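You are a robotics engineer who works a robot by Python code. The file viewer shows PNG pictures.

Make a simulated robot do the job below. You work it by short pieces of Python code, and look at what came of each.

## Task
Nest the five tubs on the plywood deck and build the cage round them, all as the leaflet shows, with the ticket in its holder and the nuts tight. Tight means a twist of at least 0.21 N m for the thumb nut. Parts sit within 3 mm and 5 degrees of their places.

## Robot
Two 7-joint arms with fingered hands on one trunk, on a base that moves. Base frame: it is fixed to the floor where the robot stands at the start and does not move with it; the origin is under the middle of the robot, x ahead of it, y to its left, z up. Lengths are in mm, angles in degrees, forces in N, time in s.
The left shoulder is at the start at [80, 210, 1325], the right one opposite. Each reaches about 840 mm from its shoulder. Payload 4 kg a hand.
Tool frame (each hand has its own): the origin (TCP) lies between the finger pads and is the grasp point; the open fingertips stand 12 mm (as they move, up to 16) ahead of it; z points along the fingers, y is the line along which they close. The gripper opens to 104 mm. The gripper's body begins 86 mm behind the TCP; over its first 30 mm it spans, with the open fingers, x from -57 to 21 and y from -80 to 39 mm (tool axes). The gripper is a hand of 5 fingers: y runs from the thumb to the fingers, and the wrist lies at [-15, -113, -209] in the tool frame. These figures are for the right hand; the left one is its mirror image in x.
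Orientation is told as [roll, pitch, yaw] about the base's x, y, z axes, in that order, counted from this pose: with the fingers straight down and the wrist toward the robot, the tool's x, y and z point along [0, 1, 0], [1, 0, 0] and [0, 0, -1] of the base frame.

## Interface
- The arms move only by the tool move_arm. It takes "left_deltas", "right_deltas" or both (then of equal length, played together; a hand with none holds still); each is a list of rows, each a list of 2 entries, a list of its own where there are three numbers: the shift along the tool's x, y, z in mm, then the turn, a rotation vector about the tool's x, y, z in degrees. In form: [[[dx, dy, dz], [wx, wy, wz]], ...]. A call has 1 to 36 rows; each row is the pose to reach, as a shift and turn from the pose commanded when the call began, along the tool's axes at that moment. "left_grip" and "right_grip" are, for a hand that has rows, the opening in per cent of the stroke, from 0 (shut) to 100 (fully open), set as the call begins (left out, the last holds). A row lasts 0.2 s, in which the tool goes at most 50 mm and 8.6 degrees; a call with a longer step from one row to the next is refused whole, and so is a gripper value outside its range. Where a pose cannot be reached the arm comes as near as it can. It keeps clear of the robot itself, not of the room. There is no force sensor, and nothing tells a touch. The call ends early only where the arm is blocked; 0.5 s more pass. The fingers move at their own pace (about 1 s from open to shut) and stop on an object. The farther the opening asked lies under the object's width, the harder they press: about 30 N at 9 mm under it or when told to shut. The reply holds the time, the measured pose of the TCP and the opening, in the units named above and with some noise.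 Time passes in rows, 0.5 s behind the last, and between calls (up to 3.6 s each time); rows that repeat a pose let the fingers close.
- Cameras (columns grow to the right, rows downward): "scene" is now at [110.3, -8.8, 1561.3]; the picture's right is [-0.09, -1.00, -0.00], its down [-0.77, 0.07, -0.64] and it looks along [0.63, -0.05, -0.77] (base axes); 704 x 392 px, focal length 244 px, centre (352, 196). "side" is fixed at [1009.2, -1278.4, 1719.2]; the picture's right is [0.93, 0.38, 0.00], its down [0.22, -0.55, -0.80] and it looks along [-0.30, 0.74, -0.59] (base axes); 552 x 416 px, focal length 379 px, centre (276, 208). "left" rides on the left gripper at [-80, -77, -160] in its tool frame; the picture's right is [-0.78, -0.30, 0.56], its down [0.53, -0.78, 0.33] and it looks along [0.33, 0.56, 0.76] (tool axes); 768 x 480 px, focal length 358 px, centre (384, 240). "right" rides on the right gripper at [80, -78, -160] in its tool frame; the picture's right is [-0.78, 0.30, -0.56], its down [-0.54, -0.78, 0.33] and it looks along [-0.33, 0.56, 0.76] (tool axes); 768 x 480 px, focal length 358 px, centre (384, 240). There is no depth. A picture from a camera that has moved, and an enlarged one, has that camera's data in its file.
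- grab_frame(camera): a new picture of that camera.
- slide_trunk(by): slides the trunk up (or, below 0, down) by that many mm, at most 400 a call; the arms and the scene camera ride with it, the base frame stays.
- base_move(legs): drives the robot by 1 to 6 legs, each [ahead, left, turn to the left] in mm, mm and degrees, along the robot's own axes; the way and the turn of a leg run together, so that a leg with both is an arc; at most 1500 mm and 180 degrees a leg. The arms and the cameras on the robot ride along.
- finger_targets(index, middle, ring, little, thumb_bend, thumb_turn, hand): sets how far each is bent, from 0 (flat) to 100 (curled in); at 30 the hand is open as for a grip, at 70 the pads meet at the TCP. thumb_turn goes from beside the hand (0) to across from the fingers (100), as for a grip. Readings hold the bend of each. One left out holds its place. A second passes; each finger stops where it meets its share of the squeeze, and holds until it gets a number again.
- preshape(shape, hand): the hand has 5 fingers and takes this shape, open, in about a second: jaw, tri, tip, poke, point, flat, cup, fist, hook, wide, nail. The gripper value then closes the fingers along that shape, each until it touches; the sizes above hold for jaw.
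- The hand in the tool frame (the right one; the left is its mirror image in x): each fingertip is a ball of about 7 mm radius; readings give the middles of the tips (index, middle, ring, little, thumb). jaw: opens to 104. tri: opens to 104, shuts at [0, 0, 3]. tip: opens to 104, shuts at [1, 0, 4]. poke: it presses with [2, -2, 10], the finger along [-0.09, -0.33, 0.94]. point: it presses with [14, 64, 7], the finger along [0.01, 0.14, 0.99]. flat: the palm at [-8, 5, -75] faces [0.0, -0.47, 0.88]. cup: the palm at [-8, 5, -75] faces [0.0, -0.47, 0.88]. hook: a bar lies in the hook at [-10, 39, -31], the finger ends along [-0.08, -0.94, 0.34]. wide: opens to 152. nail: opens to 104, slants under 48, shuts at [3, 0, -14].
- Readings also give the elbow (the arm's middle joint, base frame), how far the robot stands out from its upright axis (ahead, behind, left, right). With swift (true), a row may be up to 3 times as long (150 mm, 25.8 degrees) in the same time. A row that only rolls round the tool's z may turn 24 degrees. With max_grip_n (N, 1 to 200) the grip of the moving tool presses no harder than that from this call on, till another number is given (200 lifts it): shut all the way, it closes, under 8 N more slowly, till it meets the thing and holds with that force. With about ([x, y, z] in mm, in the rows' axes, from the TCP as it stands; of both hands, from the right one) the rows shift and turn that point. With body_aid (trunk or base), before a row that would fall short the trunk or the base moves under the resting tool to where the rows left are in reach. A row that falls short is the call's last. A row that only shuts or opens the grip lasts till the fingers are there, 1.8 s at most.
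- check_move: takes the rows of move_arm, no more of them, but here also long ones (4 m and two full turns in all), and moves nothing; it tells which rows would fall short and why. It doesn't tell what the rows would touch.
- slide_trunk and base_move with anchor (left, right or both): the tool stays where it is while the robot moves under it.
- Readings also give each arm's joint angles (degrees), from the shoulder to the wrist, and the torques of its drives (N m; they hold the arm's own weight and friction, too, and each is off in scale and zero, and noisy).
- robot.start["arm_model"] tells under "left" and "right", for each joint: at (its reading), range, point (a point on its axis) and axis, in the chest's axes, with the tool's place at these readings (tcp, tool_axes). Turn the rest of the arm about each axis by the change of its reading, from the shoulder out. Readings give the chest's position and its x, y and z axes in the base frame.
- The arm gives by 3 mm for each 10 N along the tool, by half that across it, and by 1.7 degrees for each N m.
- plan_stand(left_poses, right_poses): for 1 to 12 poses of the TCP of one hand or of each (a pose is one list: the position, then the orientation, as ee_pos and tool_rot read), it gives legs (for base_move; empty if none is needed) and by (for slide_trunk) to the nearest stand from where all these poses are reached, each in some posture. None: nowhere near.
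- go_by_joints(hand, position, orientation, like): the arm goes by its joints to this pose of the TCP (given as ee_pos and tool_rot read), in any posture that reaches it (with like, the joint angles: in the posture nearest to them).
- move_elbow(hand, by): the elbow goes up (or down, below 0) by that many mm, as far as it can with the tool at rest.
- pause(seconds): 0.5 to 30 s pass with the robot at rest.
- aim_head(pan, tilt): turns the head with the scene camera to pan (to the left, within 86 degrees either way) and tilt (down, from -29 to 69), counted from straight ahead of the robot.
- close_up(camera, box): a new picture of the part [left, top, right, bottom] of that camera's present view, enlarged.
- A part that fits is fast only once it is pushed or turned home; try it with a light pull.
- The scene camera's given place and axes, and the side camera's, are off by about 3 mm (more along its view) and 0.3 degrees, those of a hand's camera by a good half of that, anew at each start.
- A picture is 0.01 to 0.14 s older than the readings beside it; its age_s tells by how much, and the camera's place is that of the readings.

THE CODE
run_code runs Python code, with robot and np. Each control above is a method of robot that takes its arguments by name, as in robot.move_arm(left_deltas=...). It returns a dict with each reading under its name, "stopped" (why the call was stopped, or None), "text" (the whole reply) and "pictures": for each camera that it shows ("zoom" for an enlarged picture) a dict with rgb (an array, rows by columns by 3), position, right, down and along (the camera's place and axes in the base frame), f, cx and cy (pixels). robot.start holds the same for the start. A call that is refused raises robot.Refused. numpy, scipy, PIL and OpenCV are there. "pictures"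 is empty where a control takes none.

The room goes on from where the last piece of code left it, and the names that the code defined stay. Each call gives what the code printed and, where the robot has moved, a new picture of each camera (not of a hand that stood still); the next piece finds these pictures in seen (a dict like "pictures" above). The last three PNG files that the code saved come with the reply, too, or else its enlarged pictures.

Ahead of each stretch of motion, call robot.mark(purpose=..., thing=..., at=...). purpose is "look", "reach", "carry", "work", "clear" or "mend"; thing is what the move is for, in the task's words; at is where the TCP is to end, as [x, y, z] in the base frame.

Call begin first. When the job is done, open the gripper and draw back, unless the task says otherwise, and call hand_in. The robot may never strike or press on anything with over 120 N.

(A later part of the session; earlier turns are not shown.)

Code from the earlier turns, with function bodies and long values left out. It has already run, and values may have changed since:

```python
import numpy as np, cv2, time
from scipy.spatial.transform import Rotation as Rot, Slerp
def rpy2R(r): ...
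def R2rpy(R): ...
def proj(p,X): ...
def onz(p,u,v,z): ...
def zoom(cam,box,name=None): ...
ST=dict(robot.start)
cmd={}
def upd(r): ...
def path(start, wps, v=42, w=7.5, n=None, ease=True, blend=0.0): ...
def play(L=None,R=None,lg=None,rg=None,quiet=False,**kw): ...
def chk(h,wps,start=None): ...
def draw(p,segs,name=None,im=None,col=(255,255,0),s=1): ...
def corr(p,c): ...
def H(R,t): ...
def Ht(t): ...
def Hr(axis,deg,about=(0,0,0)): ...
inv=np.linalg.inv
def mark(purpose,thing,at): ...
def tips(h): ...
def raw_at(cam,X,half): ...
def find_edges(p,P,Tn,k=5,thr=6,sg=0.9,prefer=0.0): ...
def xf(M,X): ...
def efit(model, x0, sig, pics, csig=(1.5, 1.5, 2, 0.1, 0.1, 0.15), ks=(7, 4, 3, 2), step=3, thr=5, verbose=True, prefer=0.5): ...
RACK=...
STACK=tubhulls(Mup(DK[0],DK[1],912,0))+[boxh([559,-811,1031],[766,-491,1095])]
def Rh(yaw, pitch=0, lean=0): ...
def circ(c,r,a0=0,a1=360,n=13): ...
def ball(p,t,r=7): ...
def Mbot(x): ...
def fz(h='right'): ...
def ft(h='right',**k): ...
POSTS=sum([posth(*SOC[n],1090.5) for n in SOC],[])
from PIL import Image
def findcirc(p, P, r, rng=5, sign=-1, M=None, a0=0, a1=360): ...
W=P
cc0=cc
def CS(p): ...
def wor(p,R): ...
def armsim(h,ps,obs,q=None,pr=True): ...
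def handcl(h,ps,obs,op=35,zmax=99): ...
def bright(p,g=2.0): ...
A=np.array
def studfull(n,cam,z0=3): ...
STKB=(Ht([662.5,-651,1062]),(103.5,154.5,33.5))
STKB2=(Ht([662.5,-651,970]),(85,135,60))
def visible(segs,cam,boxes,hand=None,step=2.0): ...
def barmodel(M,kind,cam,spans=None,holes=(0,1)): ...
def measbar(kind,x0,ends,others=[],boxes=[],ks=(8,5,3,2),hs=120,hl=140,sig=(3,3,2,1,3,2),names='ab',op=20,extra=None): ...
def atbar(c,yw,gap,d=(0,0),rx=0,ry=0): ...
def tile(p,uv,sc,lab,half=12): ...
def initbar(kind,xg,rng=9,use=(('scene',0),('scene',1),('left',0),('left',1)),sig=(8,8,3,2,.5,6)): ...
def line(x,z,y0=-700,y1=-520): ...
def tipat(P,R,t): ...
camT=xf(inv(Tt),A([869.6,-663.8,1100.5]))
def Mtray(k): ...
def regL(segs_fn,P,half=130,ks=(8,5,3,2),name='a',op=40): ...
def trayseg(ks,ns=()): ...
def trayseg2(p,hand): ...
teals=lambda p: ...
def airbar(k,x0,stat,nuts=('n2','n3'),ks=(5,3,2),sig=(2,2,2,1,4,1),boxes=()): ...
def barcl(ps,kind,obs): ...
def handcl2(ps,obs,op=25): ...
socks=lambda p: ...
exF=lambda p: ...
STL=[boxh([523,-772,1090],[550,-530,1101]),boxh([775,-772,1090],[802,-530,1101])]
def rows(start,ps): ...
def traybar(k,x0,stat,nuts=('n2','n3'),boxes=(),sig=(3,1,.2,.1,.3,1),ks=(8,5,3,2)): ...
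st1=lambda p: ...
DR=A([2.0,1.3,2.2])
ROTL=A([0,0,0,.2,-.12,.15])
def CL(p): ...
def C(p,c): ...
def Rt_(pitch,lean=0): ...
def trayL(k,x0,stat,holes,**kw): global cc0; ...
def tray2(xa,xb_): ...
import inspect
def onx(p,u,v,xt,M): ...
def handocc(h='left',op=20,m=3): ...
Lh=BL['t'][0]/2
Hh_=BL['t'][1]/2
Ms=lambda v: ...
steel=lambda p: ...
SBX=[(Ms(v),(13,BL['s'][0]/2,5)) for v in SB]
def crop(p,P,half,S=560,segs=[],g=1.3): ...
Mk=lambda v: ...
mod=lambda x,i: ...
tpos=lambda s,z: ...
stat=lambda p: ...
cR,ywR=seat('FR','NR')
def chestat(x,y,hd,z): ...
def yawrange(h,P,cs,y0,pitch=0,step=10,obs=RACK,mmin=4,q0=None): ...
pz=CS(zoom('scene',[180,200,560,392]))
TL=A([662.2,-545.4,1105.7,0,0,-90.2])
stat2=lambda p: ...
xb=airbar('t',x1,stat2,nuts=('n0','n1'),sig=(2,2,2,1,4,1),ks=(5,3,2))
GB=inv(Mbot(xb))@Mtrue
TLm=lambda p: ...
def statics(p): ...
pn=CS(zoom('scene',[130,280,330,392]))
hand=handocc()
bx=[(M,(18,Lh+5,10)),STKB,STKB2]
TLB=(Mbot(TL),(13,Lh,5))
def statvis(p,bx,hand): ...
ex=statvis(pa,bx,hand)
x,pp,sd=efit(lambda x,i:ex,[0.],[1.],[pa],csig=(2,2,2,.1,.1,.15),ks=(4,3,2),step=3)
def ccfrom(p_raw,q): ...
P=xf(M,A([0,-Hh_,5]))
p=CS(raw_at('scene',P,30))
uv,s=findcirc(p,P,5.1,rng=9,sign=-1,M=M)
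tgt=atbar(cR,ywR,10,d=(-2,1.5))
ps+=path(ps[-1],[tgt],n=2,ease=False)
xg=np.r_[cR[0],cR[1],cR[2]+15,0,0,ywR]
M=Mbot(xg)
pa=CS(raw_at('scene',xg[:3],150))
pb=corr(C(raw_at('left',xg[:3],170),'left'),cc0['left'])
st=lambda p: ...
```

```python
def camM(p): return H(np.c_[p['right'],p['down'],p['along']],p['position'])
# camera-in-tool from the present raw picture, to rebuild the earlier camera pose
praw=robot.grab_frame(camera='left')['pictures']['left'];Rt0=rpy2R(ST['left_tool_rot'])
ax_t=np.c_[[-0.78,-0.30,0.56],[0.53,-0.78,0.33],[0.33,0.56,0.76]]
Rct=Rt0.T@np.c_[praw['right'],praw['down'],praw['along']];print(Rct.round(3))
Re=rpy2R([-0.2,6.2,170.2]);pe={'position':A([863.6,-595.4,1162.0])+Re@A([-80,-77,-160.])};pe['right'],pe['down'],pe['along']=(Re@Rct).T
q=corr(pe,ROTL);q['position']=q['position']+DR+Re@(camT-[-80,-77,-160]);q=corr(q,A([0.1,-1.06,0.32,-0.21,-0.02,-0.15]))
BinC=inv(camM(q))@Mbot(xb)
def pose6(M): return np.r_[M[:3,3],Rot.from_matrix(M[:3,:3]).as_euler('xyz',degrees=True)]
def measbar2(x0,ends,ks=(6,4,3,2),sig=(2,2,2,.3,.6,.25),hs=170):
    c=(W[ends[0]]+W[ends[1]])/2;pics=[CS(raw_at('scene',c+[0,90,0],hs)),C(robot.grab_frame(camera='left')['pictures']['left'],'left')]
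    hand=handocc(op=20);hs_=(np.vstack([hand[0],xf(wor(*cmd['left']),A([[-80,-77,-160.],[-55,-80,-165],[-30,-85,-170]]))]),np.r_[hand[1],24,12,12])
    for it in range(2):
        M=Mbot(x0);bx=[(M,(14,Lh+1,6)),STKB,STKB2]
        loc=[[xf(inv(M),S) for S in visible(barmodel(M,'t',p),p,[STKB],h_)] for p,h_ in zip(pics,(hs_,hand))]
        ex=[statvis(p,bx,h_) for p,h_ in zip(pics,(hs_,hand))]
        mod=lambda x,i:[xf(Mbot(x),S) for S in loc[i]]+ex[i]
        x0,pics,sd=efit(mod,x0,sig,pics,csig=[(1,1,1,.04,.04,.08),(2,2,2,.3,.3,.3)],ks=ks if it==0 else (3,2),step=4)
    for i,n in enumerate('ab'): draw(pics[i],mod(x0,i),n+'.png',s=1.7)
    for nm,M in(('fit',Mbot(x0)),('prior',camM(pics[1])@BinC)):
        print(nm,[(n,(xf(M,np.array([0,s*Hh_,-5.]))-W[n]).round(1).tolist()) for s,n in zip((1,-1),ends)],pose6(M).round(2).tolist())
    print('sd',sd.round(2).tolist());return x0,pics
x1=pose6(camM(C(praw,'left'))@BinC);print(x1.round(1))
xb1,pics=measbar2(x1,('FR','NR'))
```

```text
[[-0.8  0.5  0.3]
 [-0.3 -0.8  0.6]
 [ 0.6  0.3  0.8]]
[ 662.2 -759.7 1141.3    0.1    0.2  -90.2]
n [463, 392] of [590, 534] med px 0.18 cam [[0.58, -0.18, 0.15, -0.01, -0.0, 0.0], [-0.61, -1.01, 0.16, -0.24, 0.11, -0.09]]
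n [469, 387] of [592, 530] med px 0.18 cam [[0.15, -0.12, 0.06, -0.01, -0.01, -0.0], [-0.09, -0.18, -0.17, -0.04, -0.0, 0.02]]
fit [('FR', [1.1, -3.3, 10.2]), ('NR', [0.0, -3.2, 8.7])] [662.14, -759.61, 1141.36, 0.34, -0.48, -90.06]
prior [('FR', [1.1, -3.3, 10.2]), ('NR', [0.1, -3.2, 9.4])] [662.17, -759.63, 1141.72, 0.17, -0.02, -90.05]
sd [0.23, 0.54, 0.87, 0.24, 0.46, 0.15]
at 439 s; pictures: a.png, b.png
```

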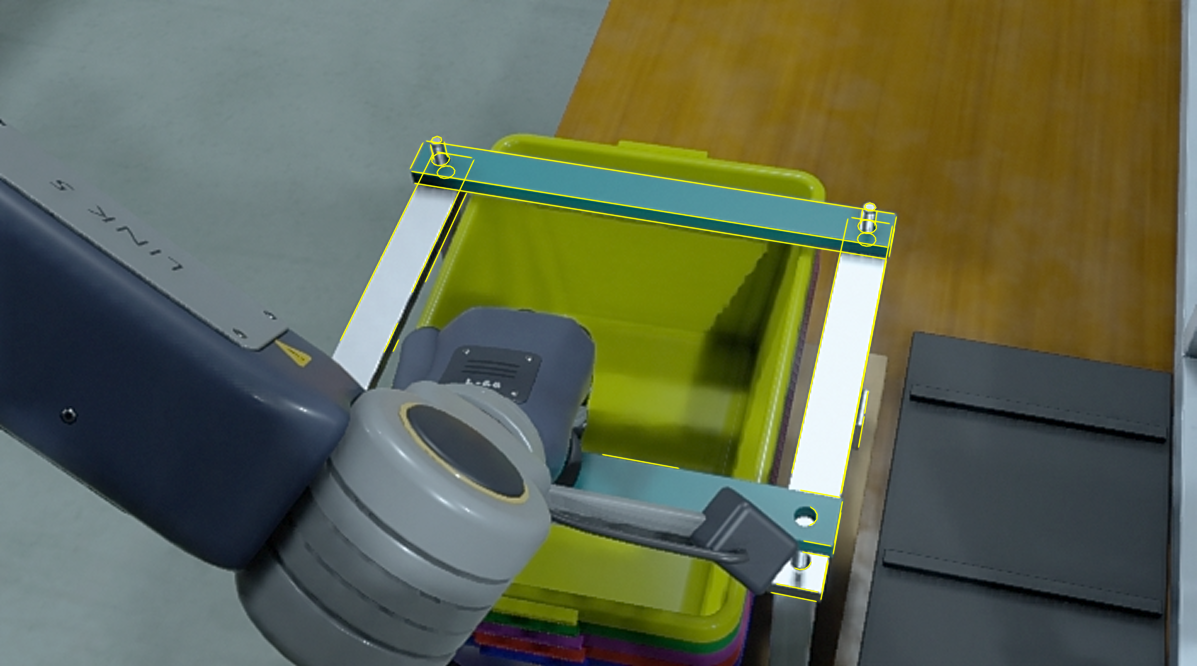

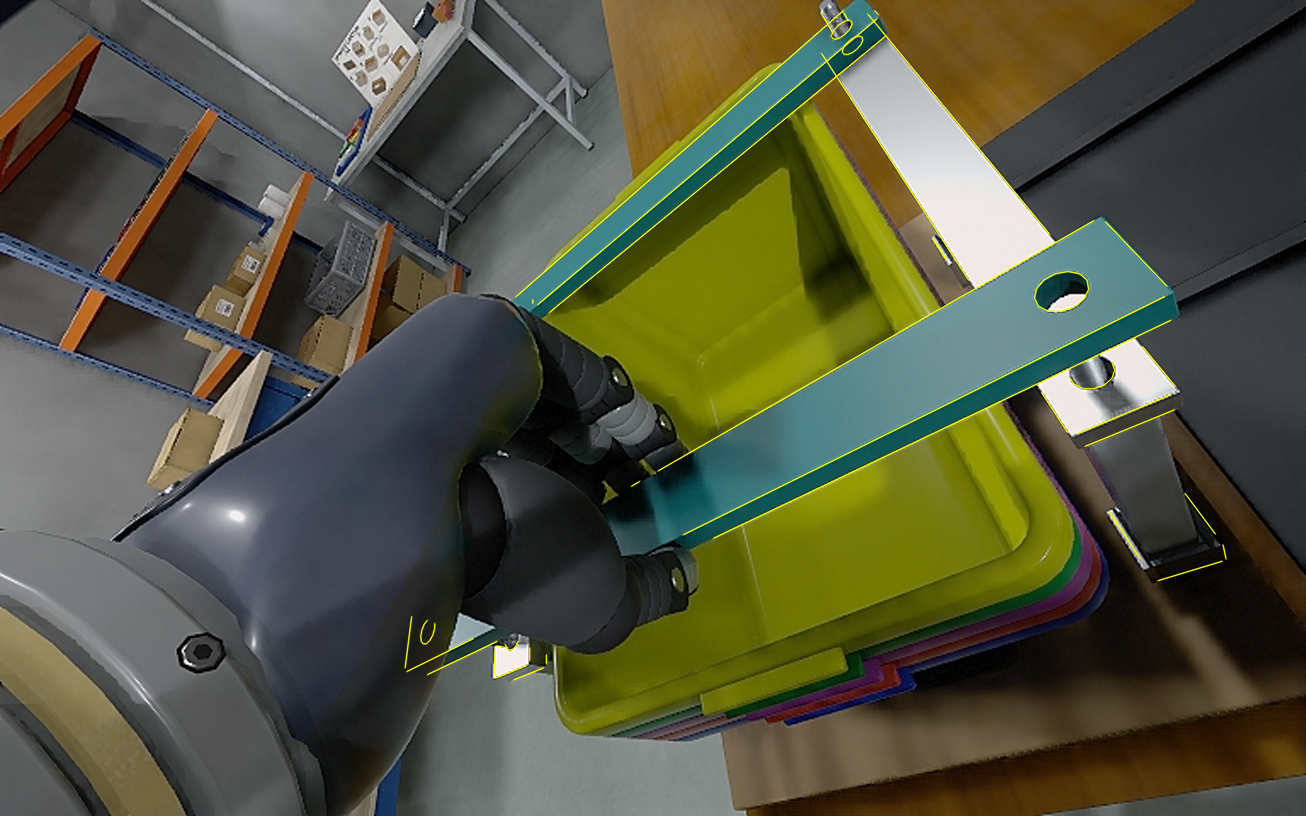

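```python
GB=inv(Mbot(xb1))@wor(*cmd['left'])
tgt=atbar(cR,ywR,3.0,d=(0,-0.3))
r=play(L=path(cmd['left'],[tgt],n=3,ease=False));print(fz('left'))
x1=pose6(camM(C(robot.grab_frame(camera='left')['pictures']['left'],'left'))@BinC);print(x1.round(1))
xb1,pics=measbar2(x1,('FR','NR'))
```

```text
left pos [664.0, -761.7, 1134.5] rot [5.5, -8.6, 96.3] w 21.2 | cmd [ 664.9 -761.  1135.2] [ 5.4 -8.9 96.2] q [46.5, 95.3, -128.1, 134.7, 23.6, -85.1, 121.5] elbow [417.7, -839.0, 1468.0]
 tq [-0.54, 9.87, 2.39, 2.23, -0.91, -0.92, -0.03] defl [-0.9, -0.7, -0.7]
[ 660.  -756.8 1134.3   -0.5    0.5  -90.4]
n [463, 415] of [602, 574] med px 0.20 cam [[0.55, -0.08, 0.04, -0.0, 0.0, 0.02], [-0.26, -2.27, -0.16, -0.3, 0.0, -0.13]]
n [461, 360] of [607, 515] med px 0.18 cam [[0.13, -0.14, 0.1, -0.01, -0.01, 0.0], [0.19, -0.53, -0.1, -0.1, -0.05, 0.01]]
fit [('FR', [-0.2, 0.4, 2.0]), ('NR', [-1.3, 0.8, 3.3])] [660.87, -755.81, 1134.57, -0.29, -0.07, -90.12]
prior [('FR', [-0.2, 0.4, 2.1]), ('NR', [-1.3, 0.5, 4.5])] [660.86, -756.01, 1135.25, -0.54, 0.34, -90.05]
sd [0.23, 0.53, 0.86, 0.24, 0.47, 0.15]
at 440 s; pictures: scene, left, side, a.png, b.png
```

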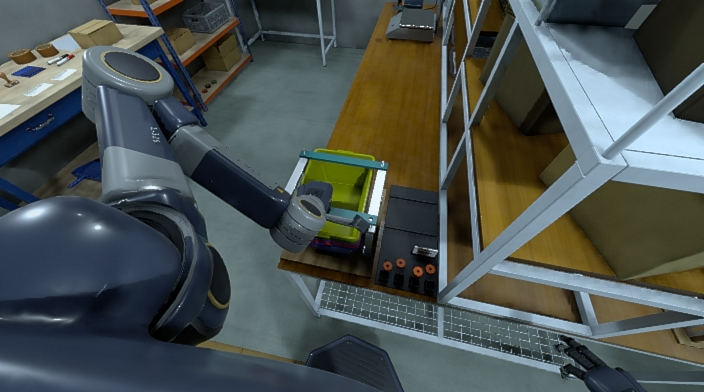

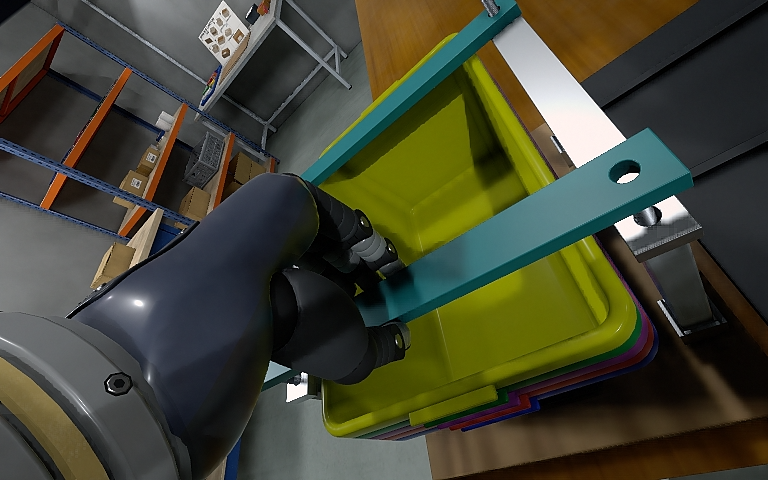

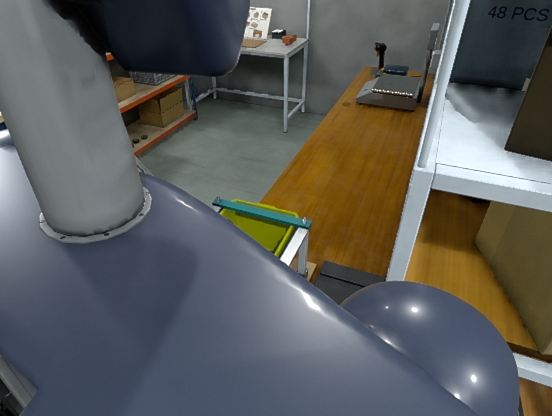

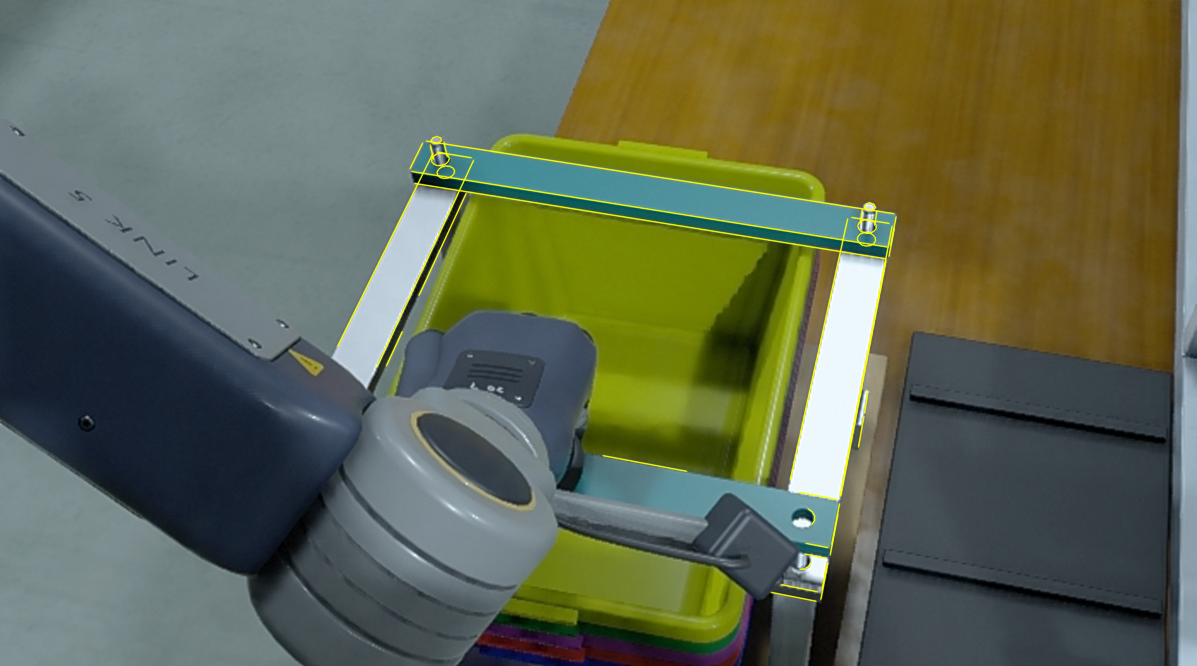

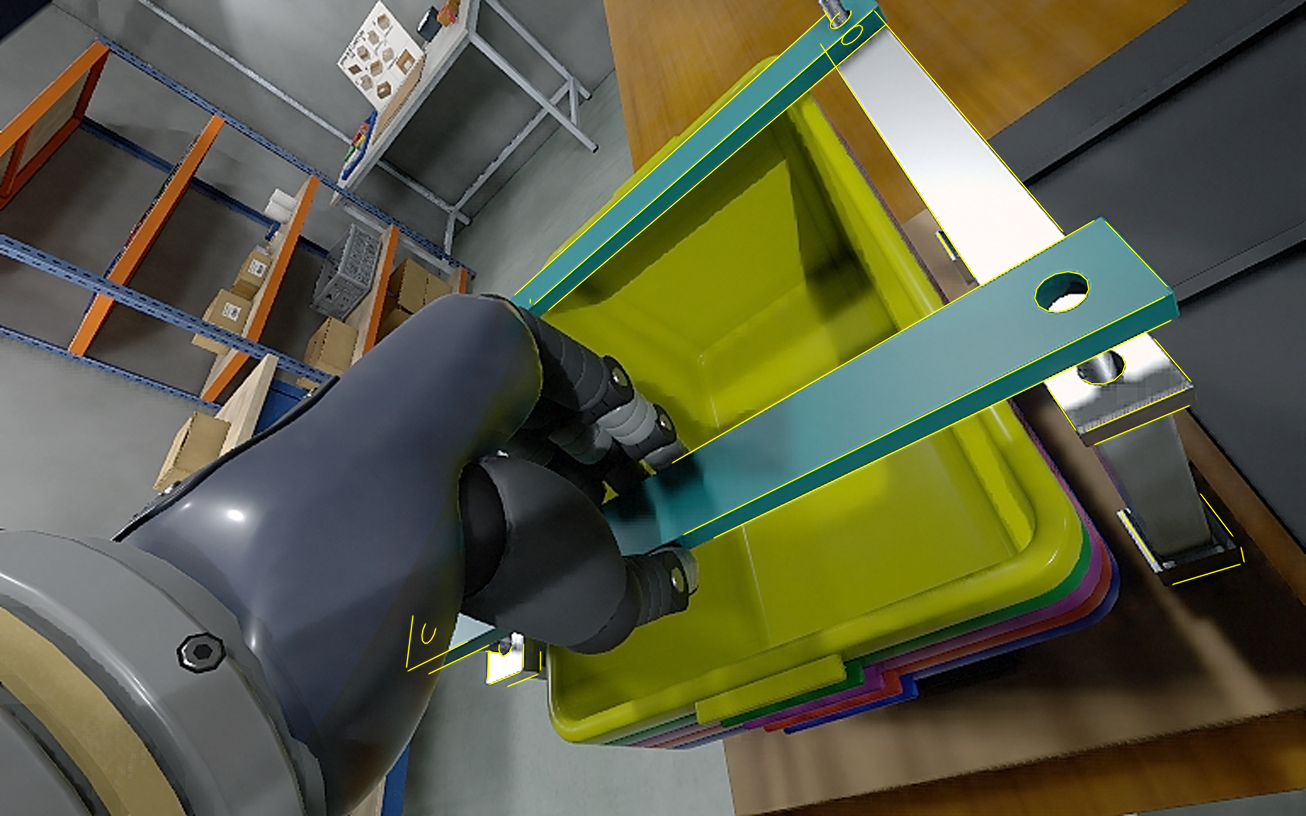

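```python
p0,R_=cmd['left']
ps=[(p0+[0.5,-0.4,-1.5],R_)];ps+=path(ps[0],[(p0+[0.5,-0.4,-11.5],R_)],n=4)
mark('carry','teal bar',p0+[0.5,-0.4,-28])
r=play(L=ps);print(fz('left'),ST['left_fingertips'])
x1=pose6(camM(C(robot.grab_frame(camera='left')['pictures']['left'],'left'))@BinC);print(x1.round(1))
xb1,pics=measbar2(x1,('FR','NR'))
```

```text
left pos [663.8, -761.9, 1123.1] rot [5.5, -8.6, 96.4] w 21.2 | cmd [ 665.4 -761.4 1123.7] [ 5.4 -8.9 96.2] q [45.8, 93.1, -130.3, 133.5, 21.2, -85.5, 122.4] elbow [423.3, -835.0, 1458.3]
 tq [-0.36, 9.56, 2.05, 2.55, -0.96, -0.85, -0.03] defl [-1.6, -0.5, -0.6] [[-6.5, 18.7, 6.3], [13.0, 21.1, 9.3], [28.2, 25.5, 0.2], [42.8, 26.2, -12.9], [5.5, -14.9, 2.9]]
[ 661.2 -758.1 1124.2   -0.6    0.4  -90.3]
n [455, 380] of [618, 504] med px 0.21 cam [[0.44, 0.12, 0.04, 0.0, 0.0, 0.04], [-1.21, -1.52, -1.33, -0.47, 0.13, 0.12]]
n [444, 376] of [618, 497] med px 0.19 cam [[0.05, 0.06, -0.05, 0.0, -0.0, 0.01], [-0.98, -0.68, -1.14, -0.21, 0.08, 0.09]]
fit [('FR', [0.4, -2.4, -6.6]), ('NR', [-0.7, -3.0, -6.0])] [661.42, -759.09, 1125.58, -0.13, -0.38, -89.9]
prior [('FR', [0.2, -3.5, -6.2]), ('NR', [-0.9, -3.4, -3.5])] [661.29, -759.81, 1127.04, -0.61, -0.29, -90.05]
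sd [0.22, 0.57, 0.9, 0.24, 0.47, 0.15]
at 441 s; pictures: scene, left, side, a.png, b.png
```

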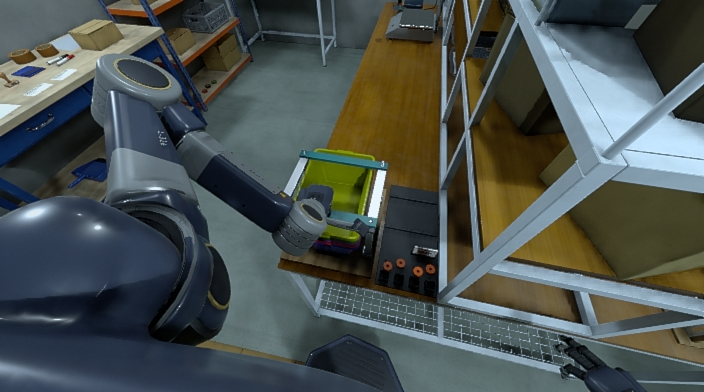

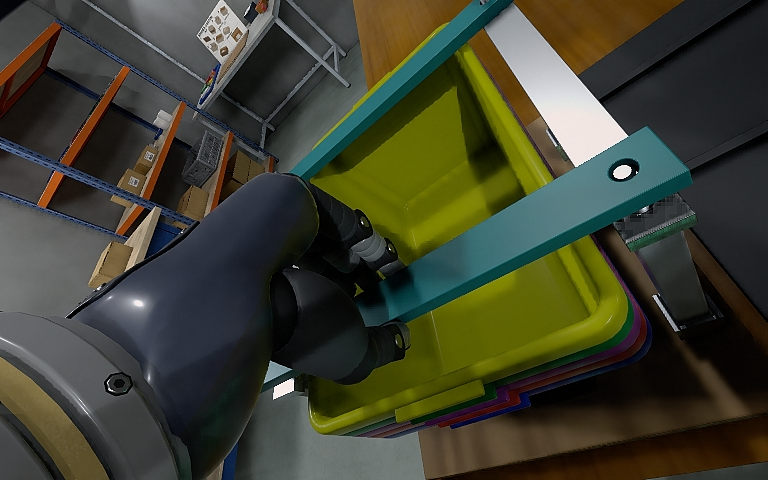

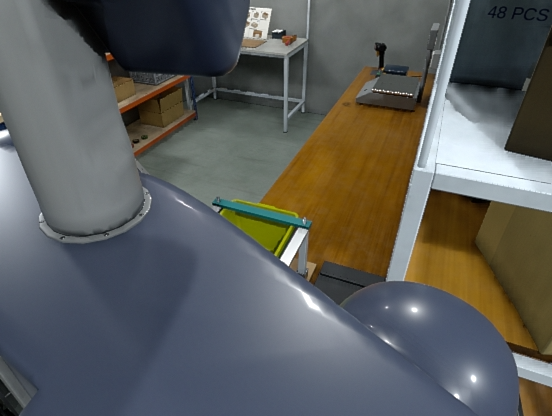

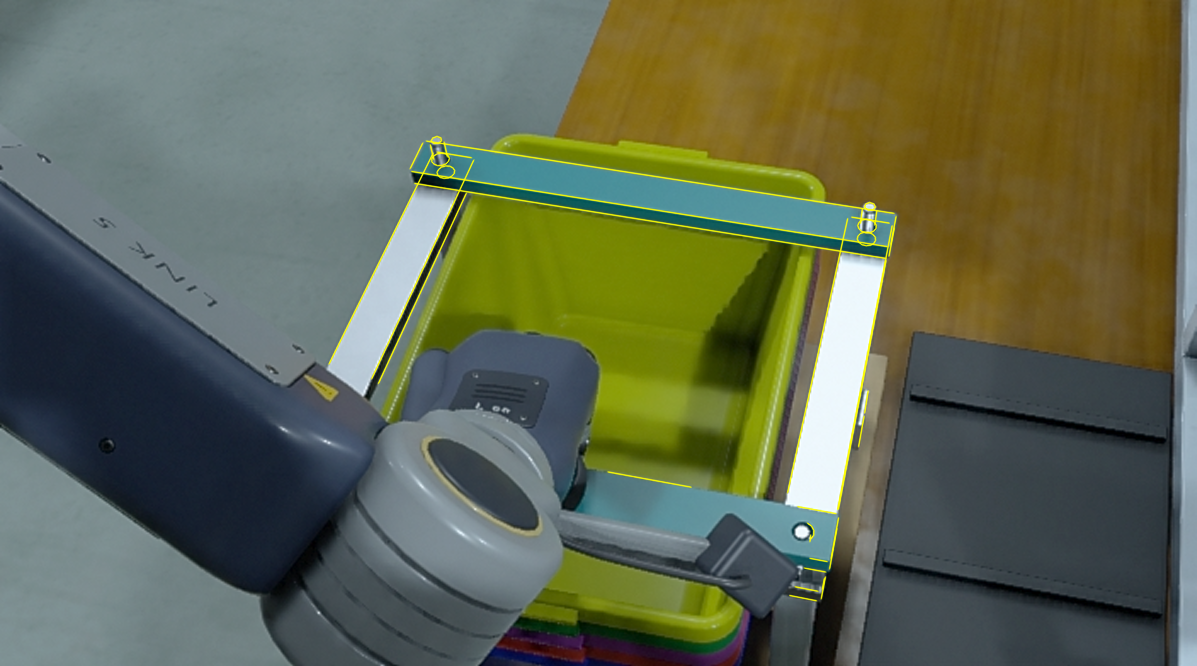

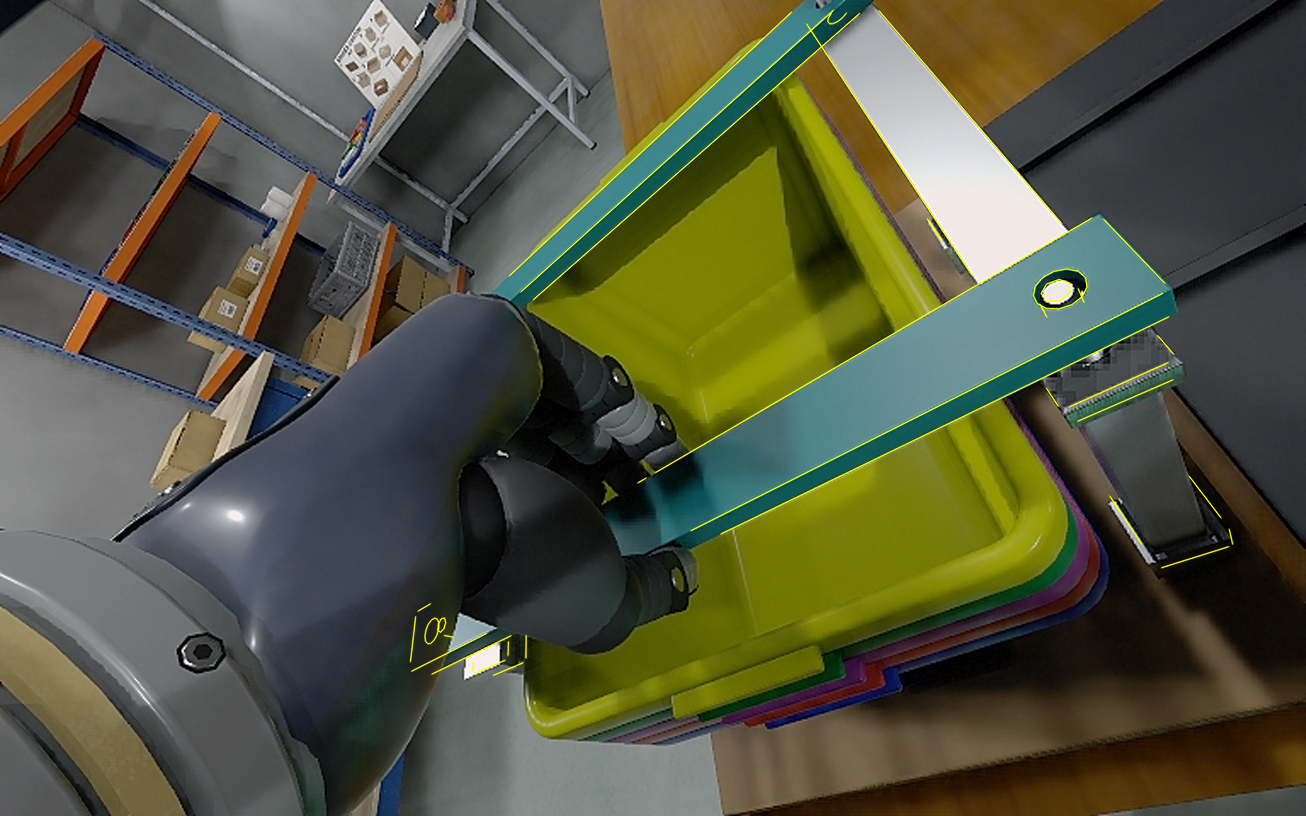

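```python
p0,R_=cmd['left'];tgt=(p0+[0.2,0.2,-16.6],R_)
r=play(L=path(cmd['left'],[tgt],n=5));print(fz('left'),ST['left_fingertips'])
pb=C(robot.grab_frame(camera='left')['pictures']['left'],'left');P=xf(camM(pb)@BinC,A([0,Hh_,5]));print(proj(pb,P))
ok=abs(A(ST['left_fingertips'])[[0,1,4]]-A([[-6.5,18.7,6.3],[13.0,21.1,9.3],[5.5,-14.9,2.9]])).max()<2.5
if ok:
    mark('clear','teal bar',tgt[0]+[0,0,50])
    ft('left',index=46,middle=46,ring=46,thumb_bend=54)
xb1,pics=measbar2(np.r_[cR[0],cR[1],1105.7,0,0,ywR],('FR','NR'))
```

```text
left pos [665.9, -761.5, 1107.3] rot [5.4, -8.6, 96.3] w 21.2 | cmd [ 665.6 -761.2 1107.1] [ 5.4 -8.9 96.2] q [44.5, 91.1, -133.1, 131.6, 18.7, -85.3, 124.1] elbow [425.5, -827.3, 1446.0]
 tq [-0.75, 9.72, 2.4, 2.56, -0.9, -1.03, 0.01] defl [0.3, -0.3, 0.2] [[-6.5, 18.7, 6.3], [13.0, 21.1, 9.3], [28.2, 25.5, 0.2], [42.8, 26.2, -12.9], [5.5, -14.9, 2.9]]
[624.3 171.5]
[46.0, 46.0, 46.0, 58.0, 59.0, 100.0] [[-6.7, 36.8, 5.1], [10.5, 36.3, 6.1], [27.3, 38.7, -0.3], [42.8, 26.2, -12.9], [2.5, -25.4, 3.8]] 48.4
n [495, 321] of [648, 511] med px 0.19 cam [[0.52, -0.01, 0.28, -0.01, 0.0, 0.01], [0.18, -1.58, -0.68, -0.37, -0.1, -0.01]]
n [492, 328] of [651, 508] med px 0.22 cam [[0.08, -0.12, 0.14, -0.01, -0.01, 0.01], [-0.09, -0.46, -0.34, -0.1, -0.04, 0.13]]
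fit [('FR', [1.1, 0.1, -26.4]), ('NR', [0.0, 0.8, -25.8])] [662.18, -755.98, 1105.81, -0.15, -0.19, -90.19]
prior [('FR', [1.1, -0.2, -26.2]), ('NR', [0.1, -0.6, -23.0])] [662.26, -756.89, 1107.31, -0.72, 0.18, -89.95]
sd [0.21, 0.59, 0.93, 0.24, 0.47, 0.15]
at 444 s; pictures: scene, left, side, a.png, b.png
```

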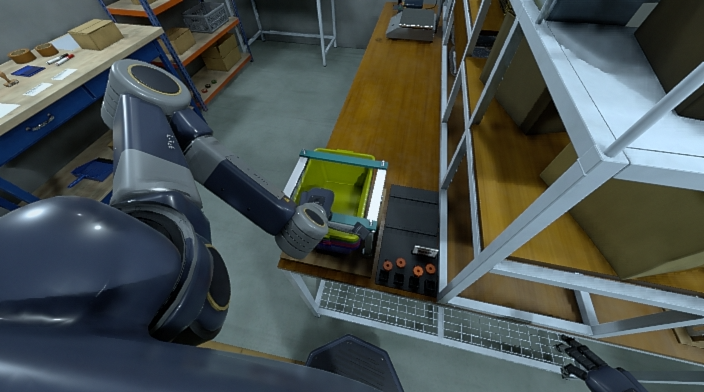

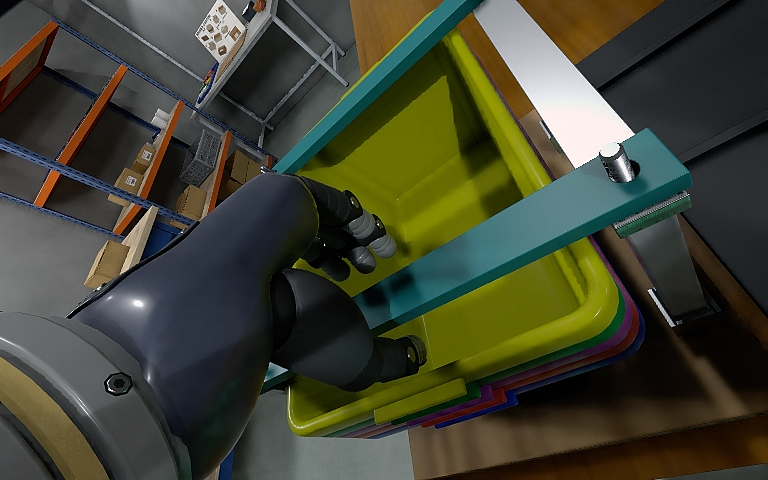

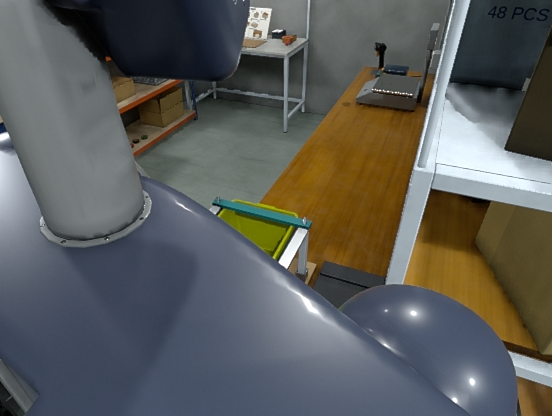

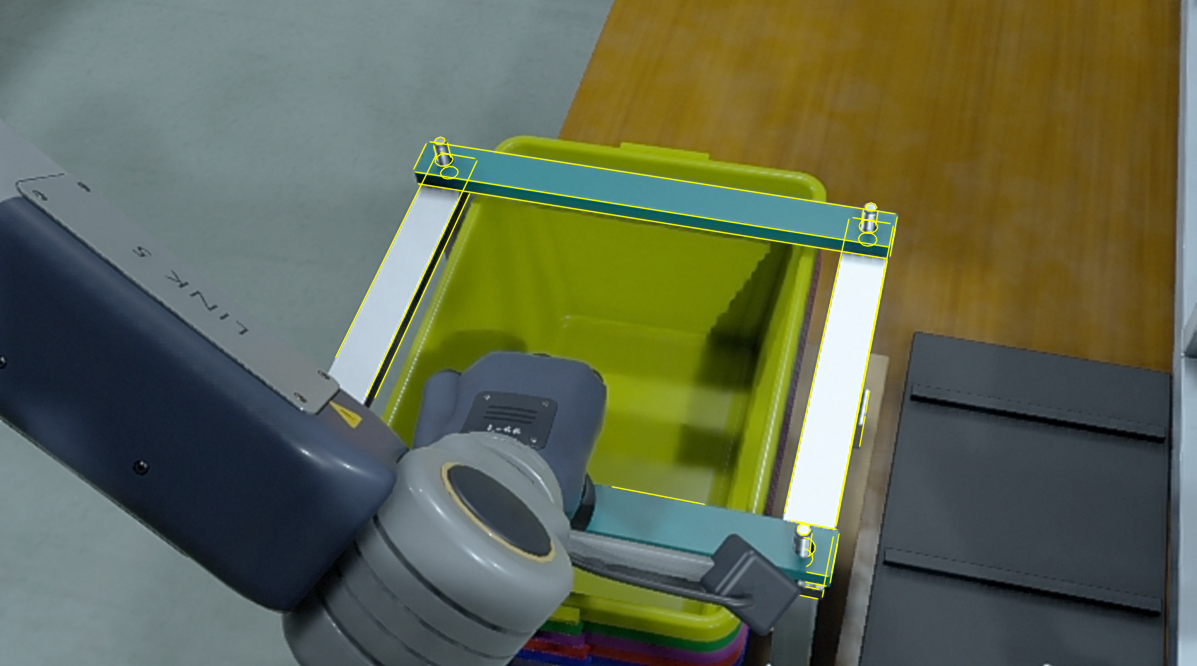

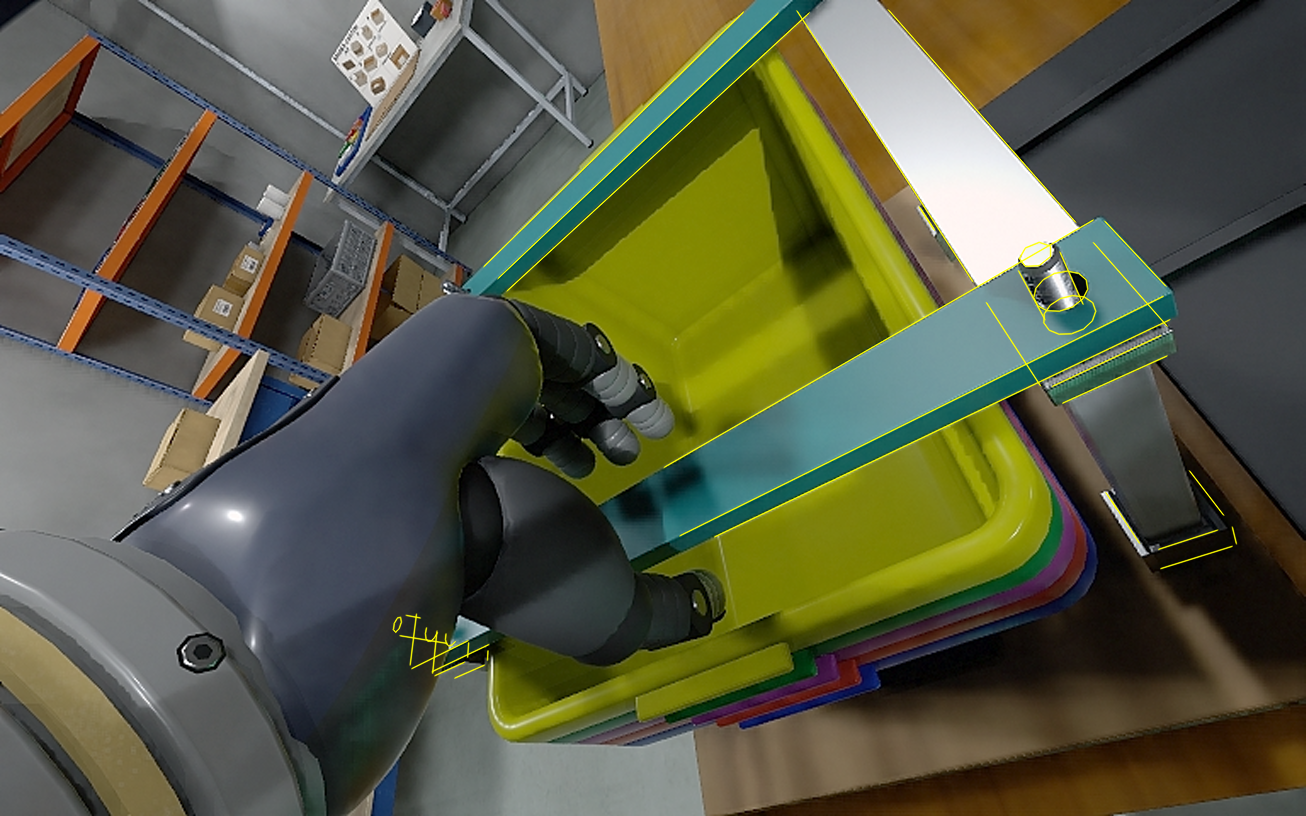

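```python
TR=xb1.copy();TR[2:5]=[1105.7,0,0]
pa=CS(raw_at('scene',[920,-775,905],75))
draw(bright(pa,1.7),[circ(W[n],4.4,0,360,12) for n in('n0','n1','n2','n3')],'a.png',s=2.0)
print(pa['position'],pa['f'],pa['rgb'].shape,[W[n].round(1) for n in('n0','n1','n2','n3')])
import glob;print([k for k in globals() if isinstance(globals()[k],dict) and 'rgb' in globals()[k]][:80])
```

```text
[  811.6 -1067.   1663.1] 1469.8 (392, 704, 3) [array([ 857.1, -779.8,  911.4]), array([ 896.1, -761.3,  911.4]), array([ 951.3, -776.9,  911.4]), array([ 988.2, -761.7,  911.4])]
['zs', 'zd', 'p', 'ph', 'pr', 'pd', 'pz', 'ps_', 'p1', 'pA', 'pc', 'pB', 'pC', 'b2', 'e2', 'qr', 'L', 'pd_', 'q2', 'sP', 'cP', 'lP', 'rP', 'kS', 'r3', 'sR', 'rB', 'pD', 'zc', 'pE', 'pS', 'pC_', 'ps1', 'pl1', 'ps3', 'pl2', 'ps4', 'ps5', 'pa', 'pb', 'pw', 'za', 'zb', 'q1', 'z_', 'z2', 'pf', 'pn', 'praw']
at 444 s; pictures: a.png
```

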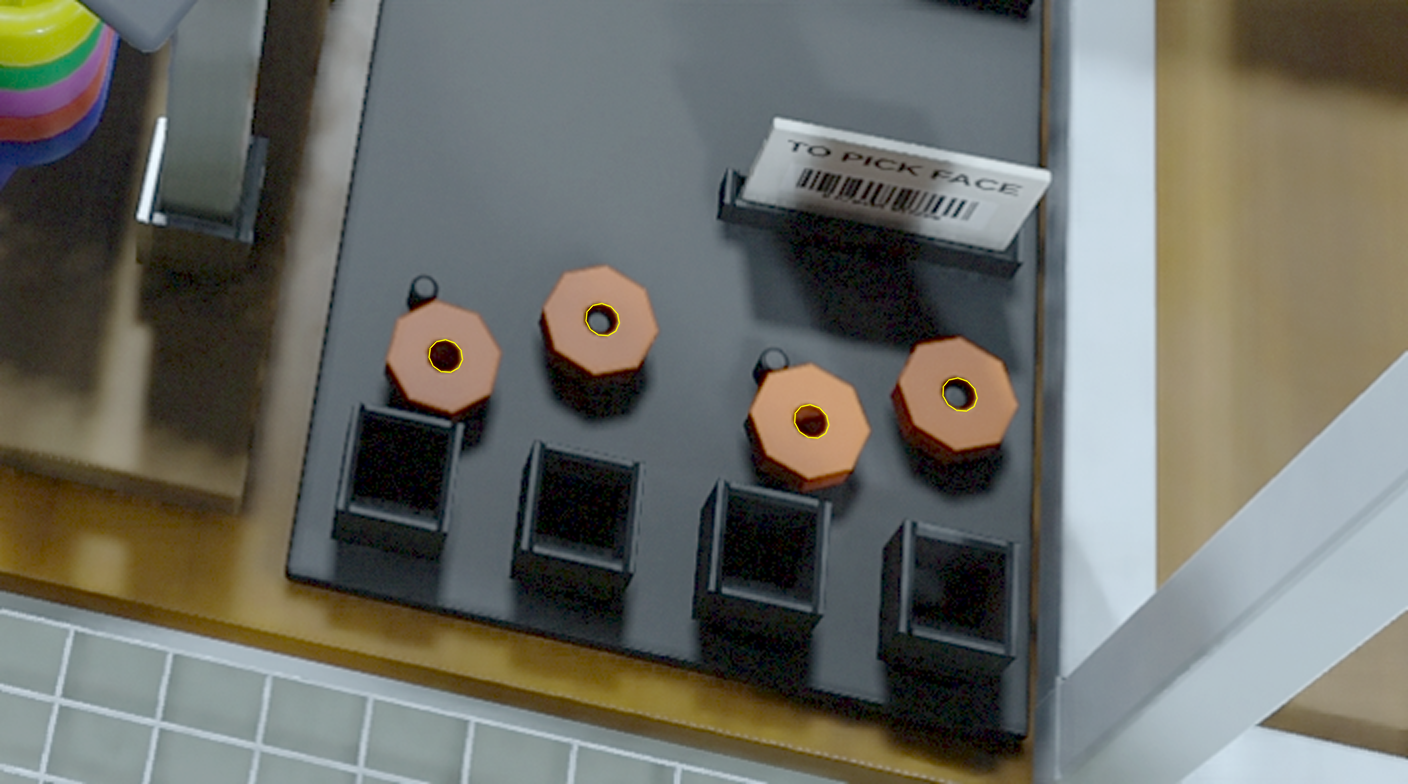

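```python
def octa(Rc,z,ph=0): a=np.radians(ph+45*np.arange(9));return np.c_[Rc*np.cos(a),Rc*np.sin(a),np.full(9,z)]
def nutmodel(M,cam,Rc=15.,th=12.,hole=4.4):
    # M: frame at the middle of the top face, x through a corner
    c=xf(inv(M),A(cam['position']));T_=octa(Rc,0);B_=octa(Rc,-th);o=[]
    for i in range(8):
        n=(T_[i]+T_[i+1])/2;vis=(c-n)[:2]@n[:2]>0
        f=lambda a,b:A([a+(b-a)*.12,a+(b-a)*.88])
        o.append(f(T_[i],T_[i+1]))
        if vis and (c-n)[:2]@n[:2]/np.linalg.norm(n[:2])/np.linalg.norm(c-n)>.15: o.append(f(B_[i],B_[i+1]))
    o.append(circ([0,0,0],hole,0,360,12));return [xf(M,S) for S in o]
NU={}
ims=[]
for n in('n0','n1','n2','n3'):
    p=CS(raw_at('scene',W[n],25));best=None
    for ph in(0,11,22,33):
        mod=lambda x,i:[xf(Ht([x[0],x[1],911.4])@Hr([0,0,1],x[2]),A([a+(b-a)*.15,a+(b-a)*.85])) for a,b in zip(octa(x[3],0)[:-1],octa(x[3],0)[1:])]+[circ([x[0],x[1],911.4],4.4,0,360,12)]
        x,pp,sd=efit(mod,[*W[n][:2],ph,15],[1,1,12,1],[p],csig=(.01,)*6,ks=(3,2,2),step=1.5,verbose=False)
        P=np.vstack([np.linspace(*S,6) for S in mod(x,0)[:8]]);Tn=np.vstack([np.tile((S[1]-S[0])/np.linalg.norm(S[1]-S[0]),(6,1)) for S in mod(x,0)[:8]]);e,nr,ok=find_edges(pp[0],P,Tn,k=2,thr=5)
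        sc=np.mean(abs(((proj(p,P)-e)*nr).sum(1))[ok])
        if best is None or sc<best[0]: best=(sc,x)
    NU[n]=best[1];print(n,round(best[0],2),best[1].round(2))
    q,im=crop(p,W[n],28,S=340,segs=nutmodel(Ht([*best[1][:2],911.4])@Hr([0,0,1],best[1][2]),p,best[1][3]),g=1.9);ims.append(im)
Image.fromarray(np.hstack(ims)).save('b.png')
for z in(921,926,931):
    print(z,[onz(pa,u/2,v/2,z)[:2].round(1).tolist() for u,v in((357,404),(463,420),(447,530),(335,512),(537,441),(644,461),(717,480),(831,502),(905,520),(1019,541))])
print('bottom',[onz(pa,u/2,v/2,897)[:2].round(1).tolist() for u,v in((334,540),(442,560),(511,578),(622,598),(694,618),(880,660))])
print('pegs',[onz(pa,u/2,v/2,904)[:2].round(1).tolist() for u,v in((424,288),(773,361))])
print('ticket',[onz(pa,u/2,v/2,950)[:2].round(1).tolist() for u,v in((775,119),(1051,171))],[onz(pa,u/2,v/2,911)[:2].round(1).tolist() for u,v in((741,198),(1003,249),(724,170),(720,203),(1018,262))])
```

```text
n0 0.13 [ 856.7 -780.    16.6   14.9]
n1 0.1 [ 895.6 -761.4    0.    15. ]
n2 0.1 [ 950.9 -776.8    2.5   15.1]
n3 0.06 [ 987.8 -761.5    0.2   15.1]
921 [[836.1, -800.7], [863.0, -799.1], [862.7, -827.4], [834.8, -829.0], [882.0, -800.4], [908.9, -799.7], [927.2, -800.6], [955.5, -800.1], [973.7, -800.7], [1001.5, -799.9]]
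926 [[835.9, -802.5], [862.7, -800.9], [862.3, -829.0], [834.6, -830.6], [881.5, -802.2], [908.3, -801.5], [926.5, -802.4], [954.5, -801.9], [972.6, -802.5], [1000.2, -801.7]]
931 [[835.8, -804.3], [862.3, -802.7], [862.0, -830.7], [834.5, -832.2], [881.1, -804.0], [907.6, -803.3], [925.7, -804.2], [953.5, -803.7], [971.5, -804.3], [998.9, -803.5]]
bottom [[836.4, -828.4], [864.1, -827.5], [881.8, -828.2], [909.9, -827.2], [928.1, -828.2], [974.3, -828.6]]
pegs [[849.4, -759.7], [941.8, -760.0]]
ticket [[930.0, -713.7], [1000.1, -713.2]] [[929.1, -719.4], [998.3, -719.0], [924.0, -712.3], [923.7, -722.0], [1002.2, -721.9]]
at 444 s; pictures: b.png
```

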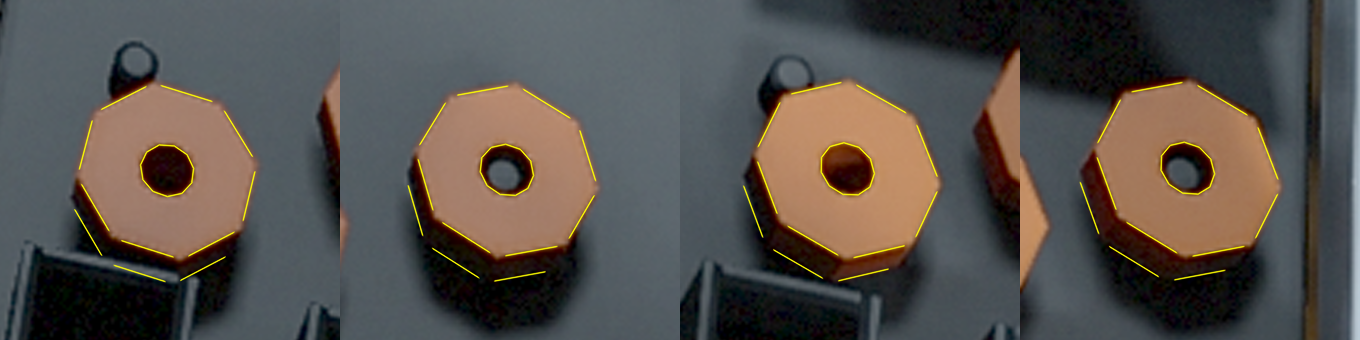

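```python
p0,R_=cmd['left']
w=[(p0+[0,0,25],R_),(A([720.,-775,1165]),Rh(85,-3)),(A([860.,-790,1150]),Rh(70,0))]
ps=path(cmd['left'],w[:1],n=2,ease=False)+path(w[0],w[1:])
armsim('left',ps,RACK+STACK);print(handcl('left',ps,RACK),handcl('left',ps,POSTS+STL))
mark('reach','thumb nut',[895.6,-761.4,910])
r=play(L=ps)
r=upd(robot.preshape(shape='tip',hand='left'));print(ST['left_fingertips'],ST['left_bend'],ST['left_grip_width'])
P=cmd['left'][0]+[0,0,40];pa=CS(raw_at('scene',P,110));tp=tips('left')+DR
draw(bright(pa,1.5),[ball(pa,t) for t in tp],'a.png',s=1.6)
pb=C(raw_at('left',cmd['left'][0],100),'left');draw(bright(pb,1.5),[ball(pb,t) for t in tp],'b.png',s=1.4)
```

```text
[(14, 191), (13, 203), (12, 215), (11, 234), (12, 243), (15, 232), (19, 203), (24, 173), (26, 161)] [  24.   77. -100.  121.   37.  -87.   90.] elbow [ 528. -779. 1365.] wrist [ 809. -889. 1365.]
[215, 215, 209, 199, 181, 151, 122, 94, 83] [80, 84, 92, 70, 47, 28, 25, 39, 50]
left pos [860.7, -789.9, 1149.7] rot [0.0, 0.0, 70.0] w 52.0 | cmd [ 860. -790. 1150.] [ 0.  0. 70.] q [19.3, 95.6, -111.0, 122.0, 44.3, -74.8, 105.2] elbow [537.3, -774.5, 1464.7]
[[-0.9, 56.4, 3.0], [9.1, -2.5, -43.2], [25.3, -6.7, -53.6], [35.3, -9.2, -56.7], [-0.1, -57.8, 1.5]] [31.0, 90.0, 94.0, 93.0, 33.0, 97.0] 97.6
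at 448 s; pictures: scene, left, side, a.png, b.png
```

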